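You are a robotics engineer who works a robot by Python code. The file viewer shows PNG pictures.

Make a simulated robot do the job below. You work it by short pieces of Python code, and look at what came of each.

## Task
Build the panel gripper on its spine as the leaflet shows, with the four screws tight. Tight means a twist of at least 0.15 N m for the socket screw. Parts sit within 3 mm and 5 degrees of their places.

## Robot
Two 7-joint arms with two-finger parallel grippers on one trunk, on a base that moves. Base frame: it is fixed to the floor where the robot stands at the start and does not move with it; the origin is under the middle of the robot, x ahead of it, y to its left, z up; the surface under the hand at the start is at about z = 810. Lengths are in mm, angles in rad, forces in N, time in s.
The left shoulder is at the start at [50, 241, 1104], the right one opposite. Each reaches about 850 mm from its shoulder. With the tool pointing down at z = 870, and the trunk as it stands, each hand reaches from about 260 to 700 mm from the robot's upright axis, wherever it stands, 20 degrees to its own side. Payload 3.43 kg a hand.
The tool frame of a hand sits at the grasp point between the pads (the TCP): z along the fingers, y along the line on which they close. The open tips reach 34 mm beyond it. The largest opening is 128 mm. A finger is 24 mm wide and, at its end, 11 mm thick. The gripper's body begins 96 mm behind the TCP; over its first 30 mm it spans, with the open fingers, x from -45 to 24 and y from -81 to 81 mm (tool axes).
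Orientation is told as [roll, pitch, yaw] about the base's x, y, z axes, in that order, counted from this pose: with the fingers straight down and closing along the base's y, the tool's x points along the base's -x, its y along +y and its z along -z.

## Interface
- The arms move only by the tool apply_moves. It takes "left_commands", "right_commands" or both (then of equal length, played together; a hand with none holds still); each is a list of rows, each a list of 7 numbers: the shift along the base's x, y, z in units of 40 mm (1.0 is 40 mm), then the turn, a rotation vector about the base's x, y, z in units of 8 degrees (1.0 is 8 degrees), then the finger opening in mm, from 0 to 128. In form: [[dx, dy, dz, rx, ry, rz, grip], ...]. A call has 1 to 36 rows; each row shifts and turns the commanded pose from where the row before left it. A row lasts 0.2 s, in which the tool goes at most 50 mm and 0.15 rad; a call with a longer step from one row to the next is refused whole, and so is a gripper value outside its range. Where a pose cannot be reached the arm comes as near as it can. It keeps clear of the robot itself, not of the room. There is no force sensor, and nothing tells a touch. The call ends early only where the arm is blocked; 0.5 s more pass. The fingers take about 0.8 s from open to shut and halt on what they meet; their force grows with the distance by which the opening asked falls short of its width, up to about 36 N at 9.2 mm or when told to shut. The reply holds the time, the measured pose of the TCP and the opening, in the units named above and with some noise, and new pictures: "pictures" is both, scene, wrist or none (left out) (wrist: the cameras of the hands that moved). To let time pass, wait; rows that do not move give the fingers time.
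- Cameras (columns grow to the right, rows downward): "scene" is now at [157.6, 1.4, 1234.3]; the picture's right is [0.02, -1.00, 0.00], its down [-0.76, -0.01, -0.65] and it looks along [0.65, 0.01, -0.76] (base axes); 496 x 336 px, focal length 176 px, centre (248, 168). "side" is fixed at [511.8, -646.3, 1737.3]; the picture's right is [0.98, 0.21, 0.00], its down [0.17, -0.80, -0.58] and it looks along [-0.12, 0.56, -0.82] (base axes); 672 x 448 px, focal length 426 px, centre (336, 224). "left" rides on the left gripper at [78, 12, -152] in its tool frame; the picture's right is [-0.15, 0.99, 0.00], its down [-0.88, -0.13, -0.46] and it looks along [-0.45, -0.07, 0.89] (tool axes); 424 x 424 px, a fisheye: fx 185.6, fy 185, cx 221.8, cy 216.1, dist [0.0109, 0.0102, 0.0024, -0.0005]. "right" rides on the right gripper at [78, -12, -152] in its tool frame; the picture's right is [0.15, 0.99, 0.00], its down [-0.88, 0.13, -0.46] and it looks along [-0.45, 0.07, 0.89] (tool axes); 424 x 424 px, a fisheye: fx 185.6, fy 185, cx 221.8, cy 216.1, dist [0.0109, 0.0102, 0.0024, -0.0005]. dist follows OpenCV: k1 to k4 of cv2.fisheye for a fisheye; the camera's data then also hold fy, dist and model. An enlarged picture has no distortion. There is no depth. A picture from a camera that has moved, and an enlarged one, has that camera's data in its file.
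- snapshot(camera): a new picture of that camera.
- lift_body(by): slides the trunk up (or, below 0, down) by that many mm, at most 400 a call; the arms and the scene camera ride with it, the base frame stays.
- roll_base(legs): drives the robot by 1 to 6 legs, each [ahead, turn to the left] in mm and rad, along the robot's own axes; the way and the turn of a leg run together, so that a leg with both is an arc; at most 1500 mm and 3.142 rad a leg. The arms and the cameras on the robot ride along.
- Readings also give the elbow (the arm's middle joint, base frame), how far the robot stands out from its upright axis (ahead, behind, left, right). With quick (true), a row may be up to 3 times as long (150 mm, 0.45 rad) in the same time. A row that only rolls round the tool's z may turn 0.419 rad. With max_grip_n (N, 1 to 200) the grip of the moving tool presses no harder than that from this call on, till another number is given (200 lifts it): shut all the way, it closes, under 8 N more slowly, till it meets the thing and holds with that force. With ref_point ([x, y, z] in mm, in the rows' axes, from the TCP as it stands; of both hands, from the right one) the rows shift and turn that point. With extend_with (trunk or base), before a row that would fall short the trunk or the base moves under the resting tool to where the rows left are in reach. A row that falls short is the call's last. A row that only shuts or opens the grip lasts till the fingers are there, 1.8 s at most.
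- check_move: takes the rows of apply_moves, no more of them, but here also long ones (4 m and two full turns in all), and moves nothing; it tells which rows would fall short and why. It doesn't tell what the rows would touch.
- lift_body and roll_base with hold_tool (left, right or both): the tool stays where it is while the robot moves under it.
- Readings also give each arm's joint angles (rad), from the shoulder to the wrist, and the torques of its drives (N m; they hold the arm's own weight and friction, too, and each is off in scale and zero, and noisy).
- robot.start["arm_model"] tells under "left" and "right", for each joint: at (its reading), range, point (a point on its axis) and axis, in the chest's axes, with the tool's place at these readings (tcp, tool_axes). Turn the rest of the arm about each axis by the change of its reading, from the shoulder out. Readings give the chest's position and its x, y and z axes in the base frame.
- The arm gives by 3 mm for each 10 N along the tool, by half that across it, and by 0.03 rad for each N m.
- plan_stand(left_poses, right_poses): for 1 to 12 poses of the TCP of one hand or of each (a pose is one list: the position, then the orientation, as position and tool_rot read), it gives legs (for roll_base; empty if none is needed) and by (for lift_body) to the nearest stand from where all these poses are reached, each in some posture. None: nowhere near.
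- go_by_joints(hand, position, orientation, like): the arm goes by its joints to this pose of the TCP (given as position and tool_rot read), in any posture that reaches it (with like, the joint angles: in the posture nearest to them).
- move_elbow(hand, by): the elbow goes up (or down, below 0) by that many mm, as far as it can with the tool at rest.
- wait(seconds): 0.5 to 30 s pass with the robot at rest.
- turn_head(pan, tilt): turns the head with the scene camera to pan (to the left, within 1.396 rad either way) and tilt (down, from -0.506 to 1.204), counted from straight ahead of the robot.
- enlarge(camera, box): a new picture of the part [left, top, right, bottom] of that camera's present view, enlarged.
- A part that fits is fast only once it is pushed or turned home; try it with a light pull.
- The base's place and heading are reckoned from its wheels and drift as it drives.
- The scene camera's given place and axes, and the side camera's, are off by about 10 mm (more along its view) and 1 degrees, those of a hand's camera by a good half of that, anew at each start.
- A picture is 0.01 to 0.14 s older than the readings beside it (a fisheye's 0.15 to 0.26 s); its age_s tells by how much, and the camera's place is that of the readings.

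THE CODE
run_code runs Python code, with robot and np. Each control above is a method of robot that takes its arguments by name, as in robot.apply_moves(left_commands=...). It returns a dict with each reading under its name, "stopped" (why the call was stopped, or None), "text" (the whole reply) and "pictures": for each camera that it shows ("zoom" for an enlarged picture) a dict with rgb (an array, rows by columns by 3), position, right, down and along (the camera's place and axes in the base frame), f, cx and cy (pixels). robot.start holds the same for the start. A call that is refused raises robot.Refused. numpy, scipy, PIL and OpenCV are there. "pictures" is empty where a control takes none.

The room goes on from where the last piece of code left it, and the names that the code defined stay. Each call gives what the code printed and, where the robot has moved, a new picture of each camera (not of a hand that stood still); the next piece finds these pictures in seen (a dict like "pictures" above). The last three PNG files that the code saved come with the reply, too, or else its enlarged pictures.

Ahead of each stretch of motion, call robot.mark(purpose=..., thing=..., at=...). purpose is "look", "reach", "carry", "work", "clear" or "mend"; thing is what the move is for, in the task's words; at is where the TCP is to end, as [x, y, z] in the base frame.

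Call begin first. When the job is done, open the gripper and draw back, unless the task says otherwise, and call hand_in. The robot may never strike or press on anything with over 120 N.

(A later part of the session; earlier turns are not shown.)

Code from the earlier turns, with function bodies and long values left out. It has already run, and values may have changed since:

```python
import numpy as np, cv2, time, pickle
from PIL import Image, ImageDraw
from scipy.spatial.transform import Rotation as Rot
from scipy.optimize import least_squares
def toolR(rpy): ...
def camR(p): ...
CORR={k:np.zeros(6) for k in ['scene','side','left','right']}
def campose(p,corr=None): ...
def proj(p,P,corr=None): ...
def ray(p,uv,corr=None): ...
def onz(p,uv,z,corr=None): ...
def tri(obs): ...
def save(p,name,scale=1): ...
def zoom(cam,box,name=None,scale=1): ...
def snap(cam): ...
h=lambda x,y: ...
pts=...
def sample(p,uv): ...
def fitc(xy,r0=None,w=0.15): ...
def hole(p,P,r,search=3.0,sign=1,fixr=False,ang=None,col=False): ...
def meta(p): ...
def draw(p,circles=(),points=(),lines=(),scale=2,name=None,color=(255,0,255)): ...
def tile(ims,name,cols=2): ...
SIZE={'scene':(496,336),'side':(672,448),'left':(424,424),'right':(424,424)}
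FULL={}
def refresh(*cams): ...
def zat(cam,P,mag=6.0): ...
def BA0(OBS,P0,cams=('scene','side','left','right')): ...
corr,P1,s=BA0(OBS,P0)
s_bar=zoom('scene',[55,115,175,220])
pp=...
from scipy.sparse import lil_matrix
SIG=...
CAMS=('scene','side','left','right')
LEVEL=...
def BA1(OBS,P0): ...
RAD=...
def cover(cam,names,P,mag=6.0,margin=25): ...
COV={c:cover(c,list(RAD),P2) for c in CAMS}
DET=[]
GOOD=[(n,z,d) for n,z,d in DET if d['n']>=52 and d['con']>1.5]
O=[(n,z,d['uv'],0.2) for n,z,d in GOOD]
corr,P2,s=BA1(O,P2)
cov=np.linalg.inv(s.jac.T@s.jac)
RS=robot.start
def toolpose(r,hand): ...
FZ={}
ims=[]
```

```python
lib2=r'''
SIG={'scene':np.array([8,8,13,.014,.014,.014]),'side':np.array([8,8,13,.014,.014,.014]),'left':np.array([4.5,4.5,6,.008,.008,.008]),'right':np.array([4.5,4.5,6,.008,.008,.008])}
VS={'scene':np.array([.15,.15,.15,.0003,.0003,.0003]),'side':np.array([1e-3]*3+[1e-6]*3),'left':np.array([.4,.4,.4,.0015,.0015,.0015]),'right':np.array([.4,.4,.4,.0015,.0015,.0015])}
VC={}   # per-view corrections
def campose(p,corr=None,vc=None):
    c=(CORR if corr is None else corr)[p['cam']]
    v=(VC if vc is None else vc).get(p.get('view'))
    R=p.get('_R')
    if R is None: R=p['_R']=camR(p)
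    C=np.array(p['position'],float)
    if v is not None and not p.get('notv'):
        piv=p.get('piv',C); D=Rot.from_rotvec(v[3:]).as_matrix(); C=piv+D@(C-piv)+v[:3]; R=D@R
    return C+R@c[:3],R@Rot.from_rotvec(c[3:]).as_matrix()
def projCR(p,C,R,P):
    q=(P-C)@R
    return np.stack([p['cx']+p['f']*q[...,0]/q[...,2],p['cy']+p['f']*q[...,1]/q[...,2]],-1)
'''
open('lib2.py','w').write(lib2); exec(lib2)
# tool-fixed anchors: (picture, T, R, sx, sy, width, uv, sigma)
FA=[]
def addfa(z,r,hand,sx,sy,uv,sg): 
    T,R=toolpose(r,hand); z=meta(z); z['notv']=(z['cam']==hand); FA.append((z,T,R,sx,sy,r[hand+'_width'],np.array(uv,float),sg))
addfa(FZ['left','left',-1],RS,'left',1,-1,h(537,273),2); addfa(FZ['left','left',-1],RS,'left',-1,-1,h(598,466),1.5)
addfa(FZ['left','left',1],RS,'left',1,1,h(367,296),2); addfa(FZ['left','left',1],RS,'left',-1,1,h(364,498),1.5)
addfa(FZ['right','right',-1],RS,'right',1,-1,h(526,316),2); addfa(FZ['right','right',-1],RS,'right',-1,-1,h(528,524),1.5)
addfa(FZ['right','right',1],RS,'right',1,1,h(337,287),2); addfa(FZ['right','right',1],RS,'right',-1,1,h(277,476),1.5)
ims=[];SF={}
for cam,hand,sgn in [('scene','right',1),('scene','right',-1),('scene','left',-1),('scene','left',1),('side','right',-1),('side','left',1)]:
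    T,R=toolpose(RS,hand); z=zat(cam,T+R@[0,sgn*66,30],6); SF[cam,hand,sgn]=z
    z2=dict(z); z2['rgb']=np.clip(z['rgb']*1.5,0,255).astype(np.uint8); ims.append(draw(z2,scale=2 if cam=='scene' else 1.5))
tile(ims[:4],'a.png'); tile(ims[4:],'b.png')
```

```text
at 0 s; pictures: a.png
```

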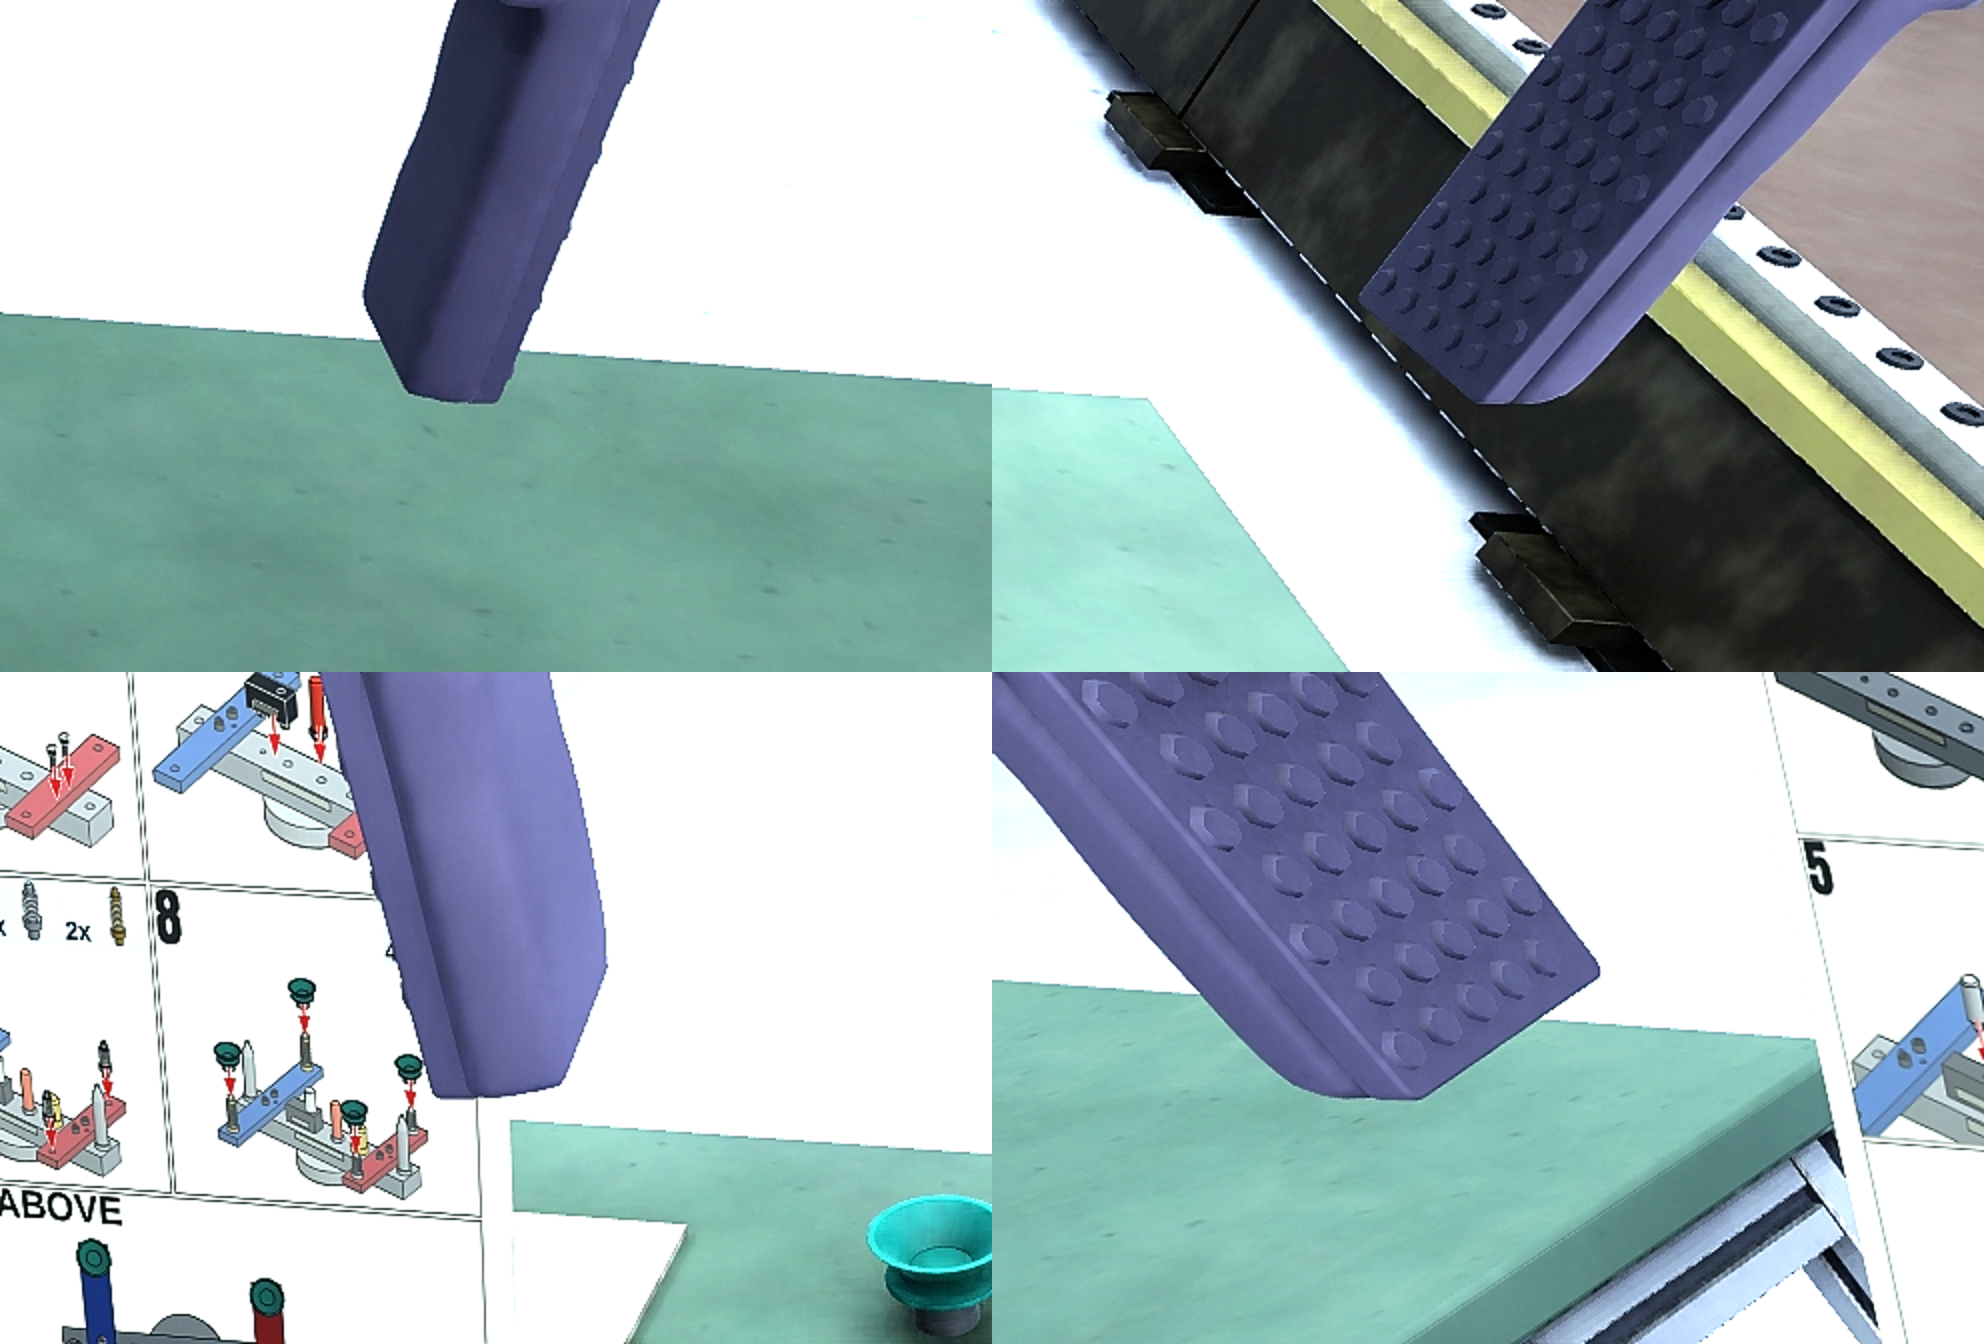

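```python
addfa(SF['scene','right',1],RS,'right',1,1,h(499,403),1.5)
addfa(SF['scene','right',-1],RS,'right',1,-1,h(487,404),1.5); addfa(SF['scene','right',-1],RS,'right',-1,-1,h(367,298),1.5)
addfa(SF['scene','left',-1],RS,'left',1,-1,h(435,426),2.5)
addfa(SF['scene','left',1],RS,'left',1,1,h(429,428),2.5); addfa(SF['scene','left',1],RS,'left',-1,1,h(610,299),2.5)
lib3=r'''
def BA(O,P0,FA,fixed=(),verbose=True,camprior=None,tool=None):
    """O: (name, pic, uv, sigma). pics with 'view' get a small pose correction of their own"""
    names=sorted({o[0] for o in O}-set(fixed)); idx={n:i for i,n in enumerate(names)}
    alln=names+sorted(set(fixed)); aidx={n:i for i,n in enumerate(alln)}; PF=np.array([P0[n] for n in sorted(set(fixed))]).reshape(-1,3)
    views=sorted({o[1]['view'] for o in O if o[1].get('view')}); vidx={v:i for i,v in enumerate(views)}
    vs=np.array([VSIG.get(v,VS[v[0]]) for v in views]).reshape(-1,6); nv=len(views); o0=28+6*nv
    groups={}
    for k,p,uv,sg in O: g=groups.setdefault(id(p),[p,[],[],[]]); g[1].append(aidx[k]); g[2].append(uv); g[3].append(sg)
    G=[(p,np.array(ii),np.array(uv),np.array(sg)[:,None]) for p,ii,uv,sg in groups.values()]
    fs=np.array([1.5,1.0,0.5,0.7]); f0=np.array([12,0,0,34.])
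    lv=[np.array([aidx[n] for n in g if n in aidx]) for g in LEVEL.values()]; lv=[l for l in lv if len(l)>1]
    def un(x):
        return ({c:x[6*i:6*i+6]*SIG[c] for i,c in enumerate(CAMS)},f0+x[24:28]*fs,{v:x[28+6*i:34+6*i]*vs[i] for v,i in vidx.items()},np.vstack([x[o0:].reshape(-1,3),PF]))
    def f(x):
        corr,fg,vc,P=un(x); r=[x[:o0]]
        for p,ii,uv,sg in G:
            C,R=campose(p,corr,vc); r.append(((projCR(p,C,R,P[ii])-uv)/sg).ravel())
        for ii in lv: r.append((P[ii[1:],2]-P[ii[0],2])/0.1)
        for p,T,Rt,sx,sy,w,uv,sg in FA:
            C,R=campose(p,corr,vc); r.append((projCR(p,C,R,T+Rt@[sx*fg[0]+fg[1],sy*(w/2+fg[2]),fg[3]])-uv)/sg)
        return np.concatenate(r)
    x0=np.r_[np.concatenate([CORR[c]/SIG[c] for c in CAMS]),np.zeros(4),np.array([VC.get(v,np.zeros(6))/vs[i] for v,i in vidx.items()]).ravel(),np.array([P0[n] for n in names]).ravel()]
    m=len(f(x0)); S=lil_matrix((m,len(x0)),dtype=int); 
    for i in range(o0): S[i,i]=1
    row=o0
    for p,ii,uv,sg in G:
        ci=6*CAMS.index(p['cam']); n=2*len(ii); S[row:row+n,ci:ci+6]=1
        if p.get('view'): j=28+6*vidx[p['view']]; S[row:row+n,j:j+6]=1
        for k,i in enumerate(ii):
            if i<len(names): S[row+2*k:row+2*k+2,o0+3*i:o0+3*i+3]=1
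        row+=n
    for ii in lv:
        for i in ii[1:]:
            if i<len(names): S[row,o0+3*i+2]=1
            if ii[0]<len(names): S[row,o0+3*ii[0]+2]=1
            row+=1
    for a in FA:
        p=a[0]; ci=6*CAMS.index(p['cam']); S[row:row+2,ci:ci+6]=1; S[row:row+2,24:28]=1
        if p.get('view') in vidx: j=28+6*vidx[p['view']]; S[row:row+2,j:j+6]=1
        row+=2
    from scipy.optimize._numdiff import approx_derivative,group_columns
    import scipy.sparse as sp
    S=S.tocsr(); gc=group_columns(S); x=x0
    for it in range(12):
        r=f(x); J=approx_derivative(f,x,method='2-point',abs_step=1e-5,sparsity=(S,gc),f0=r)
        w=1/np.sqrt(1+(r/2.5)**2); w[:o0]=1
        H=(J.T@sp.diags(w)@J).toarray()+1e-6*np.eye(len(x)); dx=-np.linalg.solve(H,J.T@(w*r)); x=x+dx
        if abs(dx).max()<0.01: break
    corr,fg,vc,P=un(x); r=f(x); cov=np.linalg.inv(H); sd=np.sqrt(np.diag(cov))
    CORR.update(corr); VC.update(vc); P0.update({n:P[i] for n,i in idx.items()})
    if verbose:
        for i,c in enumerate(CAMS): print(c,corr[c][:3],np.degrees(corr[c][3:]),'+-',sd[6*i:6*i+6]*SIG[c]*[1,1,1,57,57,57])
        print('finger',fg,'rms',np.std(r[o0:m-2*len(FA)]),'fa',np.std(r[m-2*len(FA):]) if FA else 0,'it',it)
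    return dict(r=r,sd={n:sd[o0+3*i:o0+3*i+3] for n,i in idx.items()},fg=fg,fa=r[m-2*len(FA):],views=views)
VSIG={}
'''
open('lib3.py','w').write(lib3); exec(lib3)
# tag the start views
for n,z,uv,sg in O:
    if z['cam'] in('left','right'): z['view']=(z['cam'],0.0); z['piv']=np.array(RS[z['cam']+'_position'],float)
P=dict(P2)
t=time.time(); B=BA(O,P,FA); print(time.time()-t)
print(B['fa'])
for k in ['endL','endR','bsF','rsF','sc1','cup4','t2']: print(k,P[k],B['sd'][k])
print(VC)
```

```text
scene [ -1.97 -10.8   10.46] [-0.74  0.37  0.26] +- [0.42 0.88 0.85 0.05 0.06 0.05]
side [-0.62 -8.45  7.21] [-0.05  0.62 -0.14] +- [1.32 1.   1.57 0.04 0.06 0.05]
left [-5.29 -5.18  1.19] [-0.11 -0.63 -0.13] +- [0.44 1.   0.87 0.12 0.1  0.08]
right [ 0.66 -6.3  -0.24] [0.39 0.01 0.42] +- [0.43 0.96 0.86 0.1  0.1  0.09]
finger [11.54 -0.41  0.55 33.91] rms 0.32143300306487715 fa 0.37810009362639657 it 3
0.2662839889526367
[ 0.47 -0.31  0.18 -0.22 -0.22 -0.15 -0.42  0.63 -0.15  0.7  -0.19 -0.87  0.02 -0.33  0.27  0.22 -0.18  0.08  0.17 -0.75  0.11 -0.16 -0.46  0.27 -0.31  0.16
  0.53  0.28]
endL [516.11 217.43 875.64] [1.16 0.45 0.93]
endR [ 471.95 -127.07  875.64] [1.08 0.27 0.93]
bsF [512.99 397.21 827.46] [1.24 0.8  1.02]
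rsF [504.64 331.8  827.49] [1.21 0.68 1.02]
sc1 [ 333.06 -230.17  829.33] [1.08 0.58 1.03]
cup4 [859.28  87.34 832.89] [1.6  0.76 1.2 ]
t2 [ 281.94 -435.22  816.58] [1.11 0.86 1.15]
{('left', 0.0): array([-0.14,  0.01,  0.13, -0.  , -0.  ,  0.  ]), ('right', 0.0): array([ 0.13,  0.04, -0.02,  0.  ,  0.  , -0.  ])}
at 0 s; pictures: none, as the robot has not moved
```

```python
for k in P: print(k,P[k],end='; ')
print()
refresh('scene','side')
s=FULL['scene']
for uv in [(0,216),(250,247),(496,287),(400,110),(205,97),(88,100)]: print('table',uv,onz(s,np.array(uv,float),803.))
for uv in [(140,266),(347,300),(100,261)]: print('floor',uv,onz(s,np.array(uv,float),0.))
for k,o in {'leafBR':[(s_bar,h(990,92))]}.items(): print(k,onz(o[0][0],np.array(o[0][1]),803.))
print('leafBL',onz(s_bar,np.array(h(372,38)),803.))
z=zoom('side',[60,0,400,448],'a.png',2)
tile([draw(zoom('left',[110,0,330,160]),scale=2),draw(zoom('right',[170,0,390,160]),scale=2)],'b.png')
```

```text
bB [657.41 378.54 827.44]; bF [400.2  411.87 827.46]; bdL [530.43 408.05 827.47]; bdR [527.16 382.27 827.47]; bsB [544.63 393.1  827.48]; bsF [512.99 397.21 827.46]; cup1 [480.94 503.88 832.89]; cup2 [615.21 561.99 832.89]; cup3 [709.96 542.52 832.89]; cup4 [859.28  87.34 832.89]; endL [516.11 217.43 875.64]; endR [ 471.95 -127.07  875.64]; g1 [ 392.45 -237.63  888.  ]; g2 [ 384.98 -297.17  888.  ]; org [491.27  23.38 875.64]; orgT [ 515.35 -374.71  887.65]; pin1 [ 530.84 -256.07  928.28]; pin2 [ 523.09 -315.35  928.28]; rB [614.41 317.65 827.46]; rF [426.48 341.96 827.47]; rdL [522.06 342.66 827.47]; rdR [518.78 316.9  827.48]; rivT [ 436.93 -201.87  806.5 ]; rsB [536.28 327.72 827.47]; rsF [504.64 331.8  827.49]; sLb [526.32 171.79 875.61]; sLf [494.67 175.84 875.64]; sRb [493.34 -85.56 875.65]; sRf [461.7  -81.51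 875.65]; sc1 [ 333.06 -230.17  829.33]; sc2 [ 325.46 -289.52  829.33]; sc3 [ 317.88 -348.87  829.32]; sc4 [ 310.61 -408.17  829.32]; t2 [ 281.94 -435.22  816.58]; t3 [ 558.53 -229.36  815.76]; v1 [503.14 116.41 875.61]; v2 [498.05  76.79 875.64]; vacH [ 456.87 -283.04  850.63]; vc1 [ 476.11 -236.96  850.81]; vc3 [ 442.22 -297.12  849.78]; w1 [ 377.44 -356.02  866.87]; w2 [ 369.34 -415.15  866.87]; whtT [ 438.46 -425.02  855.11]; yel [484.9  -26.13 875.65]; yelT [ 507.88 -434.15  862.99]; 
table (0, 216) [366.4  646.19 803.  ]
table (250, 247) [295.84  -0.85 803.  ]
table (496, 287) [ 222.76 -502.5   803.  ]
table (400, 110) [ 877.09 -664.1   803.  ]
table (205, 97) [980.51 216.66 803.  ]
table (88, 100) [946.17 762.27 803.  ]
floor (140, 266) [407.65 675.06   0.  ]
floor (347, 300) [ 248.12 -553.81    0.  ]
floor (100, 261) [433.57 938.96   0.  ]
leafBR [730.29 225.48 803.  ]
leafBL [781.48 633.19 803.  ]
at 0 s; pictures: a.png, b.png
```

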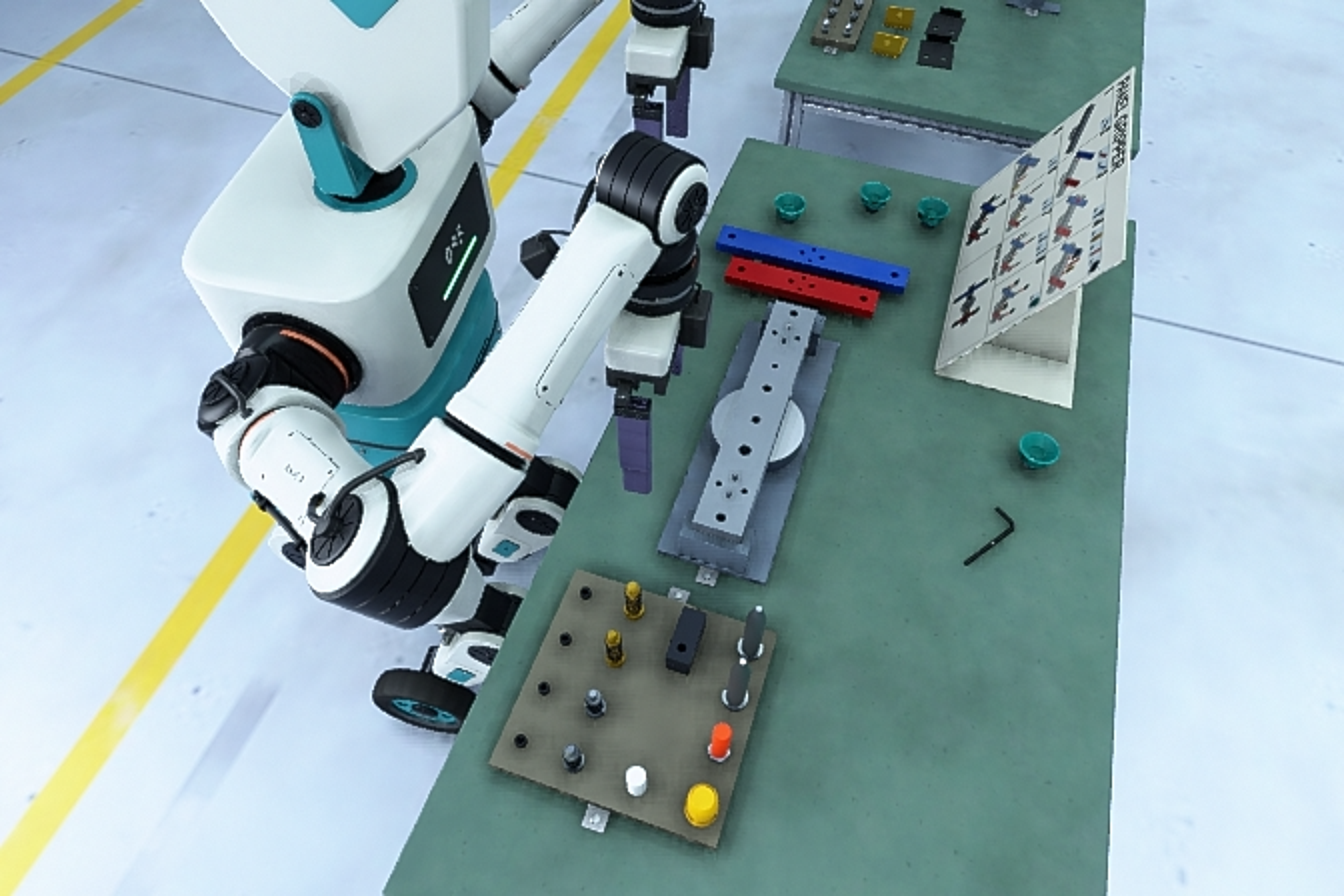

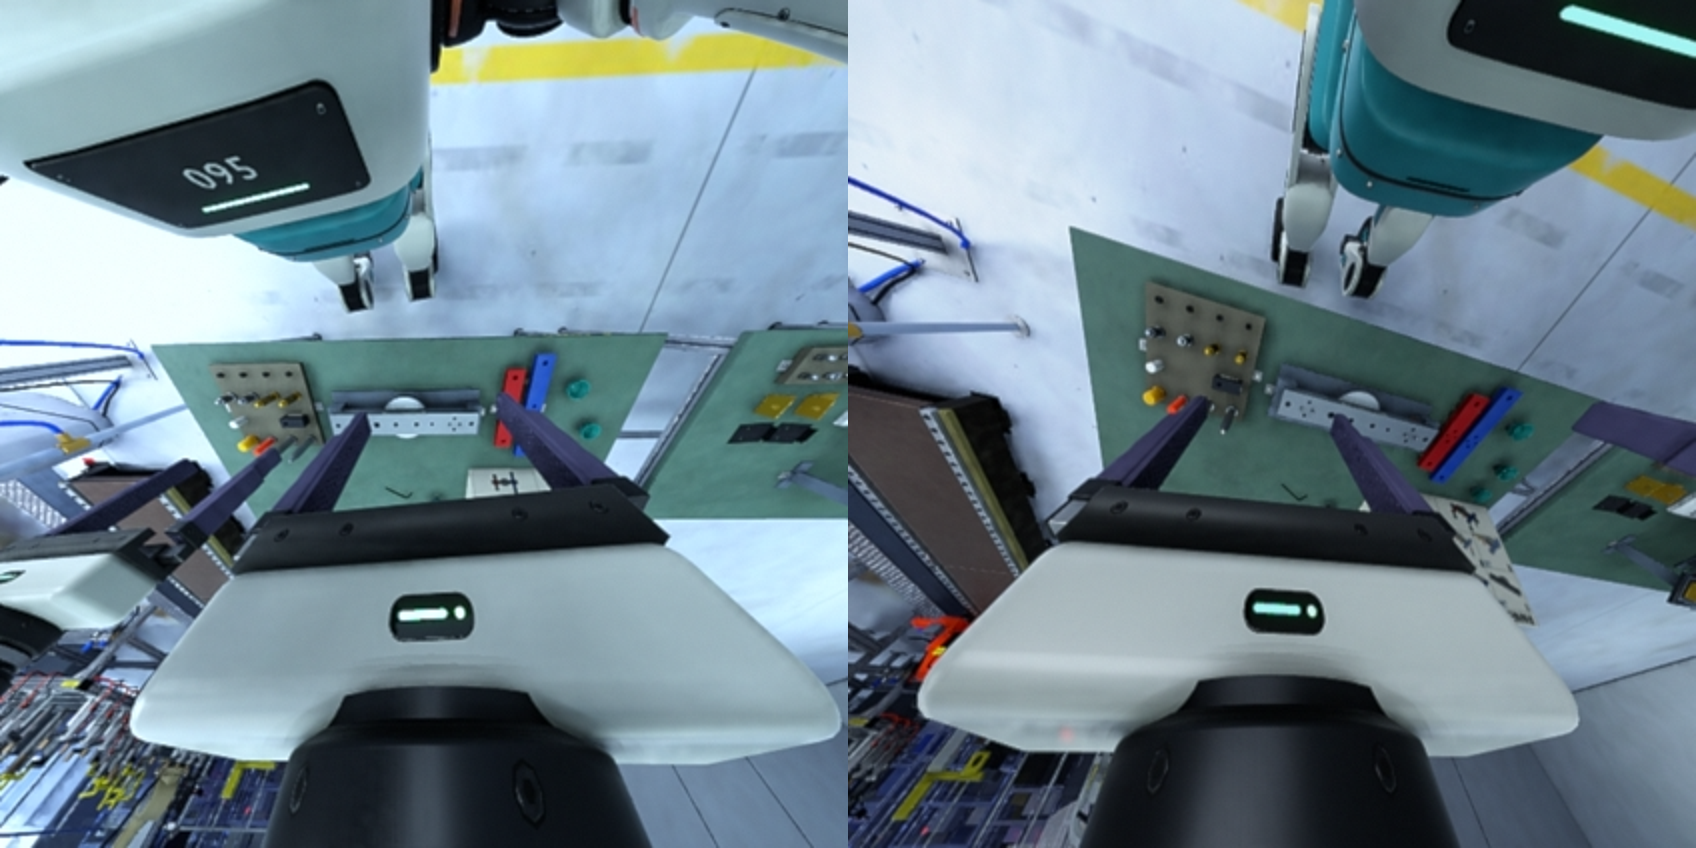

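```python
ey=(P['endL']-P['endR']); ey[2]=0; ey/=np.linalg.norm(ey); ex=np.array([ey[1],-ey[0],0]); PSI=np.arctan2(ex[1],ex[0]); print(np.degrees(PSI))
cB=(P['sLb']+P['sLf'])/2; cR=(P['sRb']+P['sRf'])/2; print(cB,cR,np.linalg.norm(P['bB']-P['bF']),np.linalg.norm(P['rB']-P['rF']))
def pose(p,z,yaw=PSI): return [float(p[0]),float(p[1]),float(z),0,0,float(yaw)]
Rp=[pose(P['sc1'],856),pose(P['sc4'],856),pose(P['sLb'],960),pose(P['yelT'],860),pose(P['endL'],1010),pose(cB+130*ex,1000),pose(cB-130*ex,1000),pose(cR-95*ex,1000),pose(P['g1'],900)]
Lp=[pose(P['bsF'],850),pose(cR,950),pose(P['cup1'],850)]
r=robot.plan_stand(left_poses=Lp,right_poses=Rp); print(r['text'])
r=robot.plan_stand(left_poses=[pose(P['cup2'],850),pose(P['cup3'],850),pose(cR+95*ex,1000)]); print(r['text'])
r=robot.plan_stand(left_poses=[pose(P['cup4'],850)]); print(r['text'])
r=robot.plan_stand(right_poses=[pose(P['cup4'],850)]); print(r['text'])
def tour(hand,poses,stand):
    bx,by,th=stand; Rz=Rot.from_euler('z',-th).as_matrix(); cur=np.array(RS[hand+'_position'],float); cy=0; rows=[]
    for p in poses:
        q=Rz@(np.array(p[:3])-[bx,by,0]); y=p[5]-th
        rows.append([*((q-cur)/40),0,0,np.degrees(y-cy)/8,60]); cur=q; cy=y
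    return robot.check_move(**{hand+'_commands':[[float(v) for v in r] for r in rows]})
r=tour('right',[pose(P['sc1'],950),pose(P['sc1'],856),pose(P['sc4'],856),pose(P['yelT'],860),pose(P['g1'],900)],(100,110,0)); print(r)
r=tour('left',Lp,(100,110,0)); print(r['text'])
```

```text
-7.304094356277146
[510.49 173.82 875.62] [477.52 -83.53 875.65] 259.35653014582533 189.48688137740854
legs: None
by: None
legs: [[0.0, 0.464], [167.7, 0.0], [0.0, -0.726]]
by: 0.0
legs: [[0.0, 0.785], [106.1, 0.0], [0.0, -1.833]]
by: 0.0
legs: [[0.0, 1.107], [167.7, 0.0], [0.0, -0.059]]
by: 0.0
{'stopped': None, 'text': 'right hand would fall short: row 2, 3 (row 2: joint 4 at its end (1 is at the shoulder); short by 94.0 mm and 0.0 rad; another posture of the arm reaches the last pose; with extend_with the robot looks for a place from which the rows are in reach)', 'right hand would fall short': 'row 2, 3 (row 2: joint 4 at its end (1 is at the shoulder); short by 94.0 mm and 0.0 rad; another posture of the arm reaches the last pose; with extend_with the robot looks for a place from which the rows are in reach)', 'pictures': {}}
left hand would fall short: row 2, 3 (row 2: the arm would meet the other arm; short by 144.0 mm and 0.0 rad; another posture of the arm reaches the last pose; with extend_with the robot looks for a place from which the rows are in reach)
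at 0 s; pictures: scene, side
```

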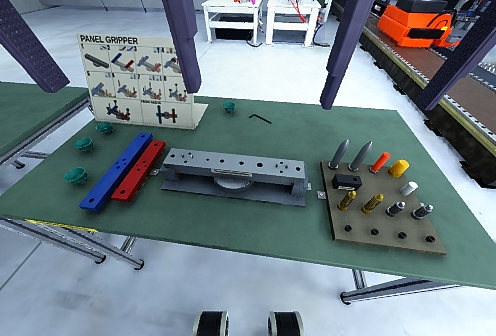

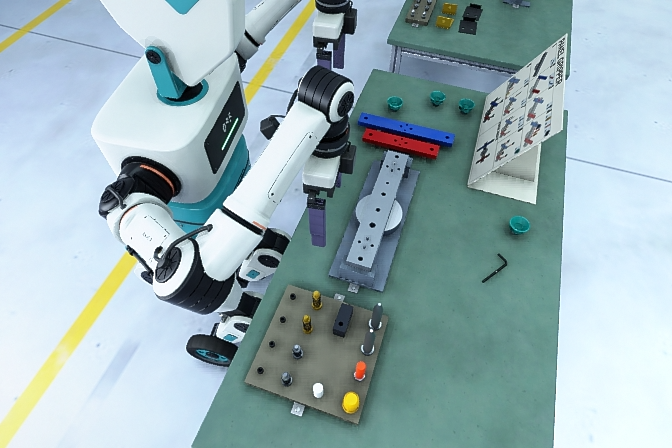

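```python
AM=RS['arm_model']
def fk(hand,q,full=False):
    m=AM[hand]; R=np.eye(3); t=np.zeros(3); pts=[]; axs=[]
    for i in range(7):
        a=np.array(m['axis'][i]); a=a/np.linalg.norm(a); p=np.array(m['point'][i])
        pts.append(R@p+t); axs.append(R@a)
        Ri=Rot.from_rotvec(a*(q[i]-m['at'][i])).as_matrix(); t=R@(p-Ri@p)+t; R=R@Ri
    T=R@np.array(m['tcp'])+t; Rt=R@np.array(m['tool_axes']).T
    return (T,Rt,np.array(pts),np.array(axs)) if full else (T,Rt)
for q4 in [0.035,0.3,0.6,1.0,1.6,2.0,2.3,2.51]:
    q=np.array(AM['right']['at']); q[3]=q4; T,Rt,pts_,ax=fk('right',q,True); print(q4,np.linalg.norm(pts_[5]-pts_[1]))
# robot front from the two hand cameras
print(cB+130*ex,cB-130*ex,cR+95*ex,cR-95*ex)
def band(hand,poses,stand,zs=1104):
    bx,by,th=stand; Rz=Rot.from_euler('z',th).as_matrix(); S=Rz@[50,241 if hand=='left' else -241,0]+[bx,by,zs]
    return np.array([np.linalg.norm(np.array(p[:3])+[0,0,236]-S) for p in poses])
Rp=[pose(P['sc1'],856),pose(P['sc2'],856),pose(P['sc4'],856),pose(P['sLb'],950),pose(P['yelT'],860),pose(P['endL'],990),pose(cB+130*ex,980),pose(cB-130*ex,1000),pose(cR-95*ex,1000),pose(P['g1'],880)]
for st in [(0,0,0),(50,0,0),(0,100,0),(40,120,0),(50,150,0),(40,180,0),(60,200,0),(60,200,-0.127),(80,250,-0.127),(0,0,0.3),(0,50,0.2)]:
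    print(st,band('right',Rp,st).round(),band('right',Rp,st,1230).round(),band('left',[pose(P['bsF'],850),pose(P['rsF'],850),pose(cR,920),pose(cB,920)],st).round())
```

```text
0.035 610.4851704756021
0.3 609.0275786992772
0.6 594.505182529657
1.0 554.4792921597625
1.6 453.7523820211257
2.0 363.38660103939355
2.3 285.9047809031728
2.51 227.75781449138793
[639.44 157.29 875.62] [381.55 190.35 875.62] [571.75 -95.61 875.65] [383.29 -71.45 875.65]
(0, 0, 0) [284. 280. 310. 636. 497. 665. 720. 560. 397. 343.] [315. 312. 339. 632. 515. 654. 712. 544. 374. 361.] [489. 464. 539. 468.]
(50, 0, 0) [234. 231. 269. 599. 451. 631. 680. 532. 356. 293.] [271. 269. 302. 595. 471. 619. 671. 515. 330. 314.] [442. 415. 501. 419.]
(0, 100, 0) [297. 313. 373. 576. 544. 601. 670. 487. 365. 356.] [327. 342. 398. 572. 560. 588. 661. 469. 341. 374.] [467. 455. 605. 493.]
(40, 120, 0) [267. 290. 362. 532. 522. 558. 626. 446. 325. 324.] [300. 321. 388. 527. 539. 544. 616. 427. 298. 344.] [425. 416. 592. 463.]
(50, 150, 0) [272. 301. 381. 507. 533. 532. 604. 419. 313. 327.] [305. 331. 405. 503. 550. 518. 594. 398. 284. 346.] [413. 409. 609. 467.]
(40, 180, 0) [296. 328. 412. 501. 560. 523. 602. 407. 322. 350.] [327. 356. 434. 496. 576. 509. 591. 385. 294. 368.] [424. 425. 638. 491.]
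(60, 200, 0) [293. 329. 419. 475. 559. 497. 576. 380. 305. 344.] [323. 357. 441. 470. 575. 481. 566. 357. 275. 363.] [406. 410. 643. 484.]
(60, 200, -0.127) [314. 347. 431. 504. 579. 524. 606. 406. 333. 368.] [343. 373. 452. 499. 594. 510. 596. 384. 305. 385.] [375. 379. 619. 455.]
(80, 250, -0.127) [332. 371. 464. 466. 600. 484. 573. 363. 322. 381.] [359. 396. 484. 461. 614. 468. 562. 338. 294. 397.] [364. 377. 651. 470.]
(0, 0, 0.3) [215. 220. 272. 568. 446. 600. 650. 501. 329. 275.] [255. 259. 305. 564. 466. 587. 640. 483. 301. 297.] [558. 535. 601. 541.]
(0, 50, 0.2) [243. 255. 316. 559. 485. 588. 647. 483. 332. 302.] [279. 290. 344. 555. 503. 575. 637. 464. 305. 323.] [522. 505. 611. 526.]
at 0 s; pictures: none, as the robot has not moved
```

```python
TZ={}
for n,dz in [('sc1',-5),('g1',-35),('w1',-25),('pin1',-55),('orgT',-35),('yelT',-22),('whtT',-20),('vacH',-15),('cup1',-15)]:
    for cam in('scene','side'):
        TZ[n,cam]=zat(cam,P[n]+[0,0,dz],6)
def ruler(z,Pt,zs,r,scale=2):
    im=draw(z,scale=scale); d=ImageDraw.Draw(im)
    C,R=campose(z); v=np.cross([0,0,1],Pt-C); v/=np.linalg.norm(v)
    for zz in zs:
        for sg in(1,):
            a=proj(z,np.array([Pt[0],Pt[1],zz])+sg*v*r)*scale; b=proj(z,np.array([Pt[0],Pt[1],zz])+sg*v*(r+3))*scale
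            d.line([*a,*b],fill=(255,0,255)); 
            if zz%10==0: d.text((b[0]-22,b[1]-5),str(zz),fill=(255,255,255))
    return im
tile([ruler(TZ[n,'scene'],P[n],range(815,int(P[n][2])+6,5),r) for n,r in[('sc1',8),('g1',12),('w1',13),('pin1',13)]],'a.png')
tile([ruler(TZ[n,'scene'],P[n],range(800 if n=='cup1' else 815,int(P[n][2])+6,5),r) for n,r in[('orgT',13),('yelT',19),('whtT',12),('cup1',24)]],'b.png')
```

```text
at 0 s; pictures: a.png, b.png
```

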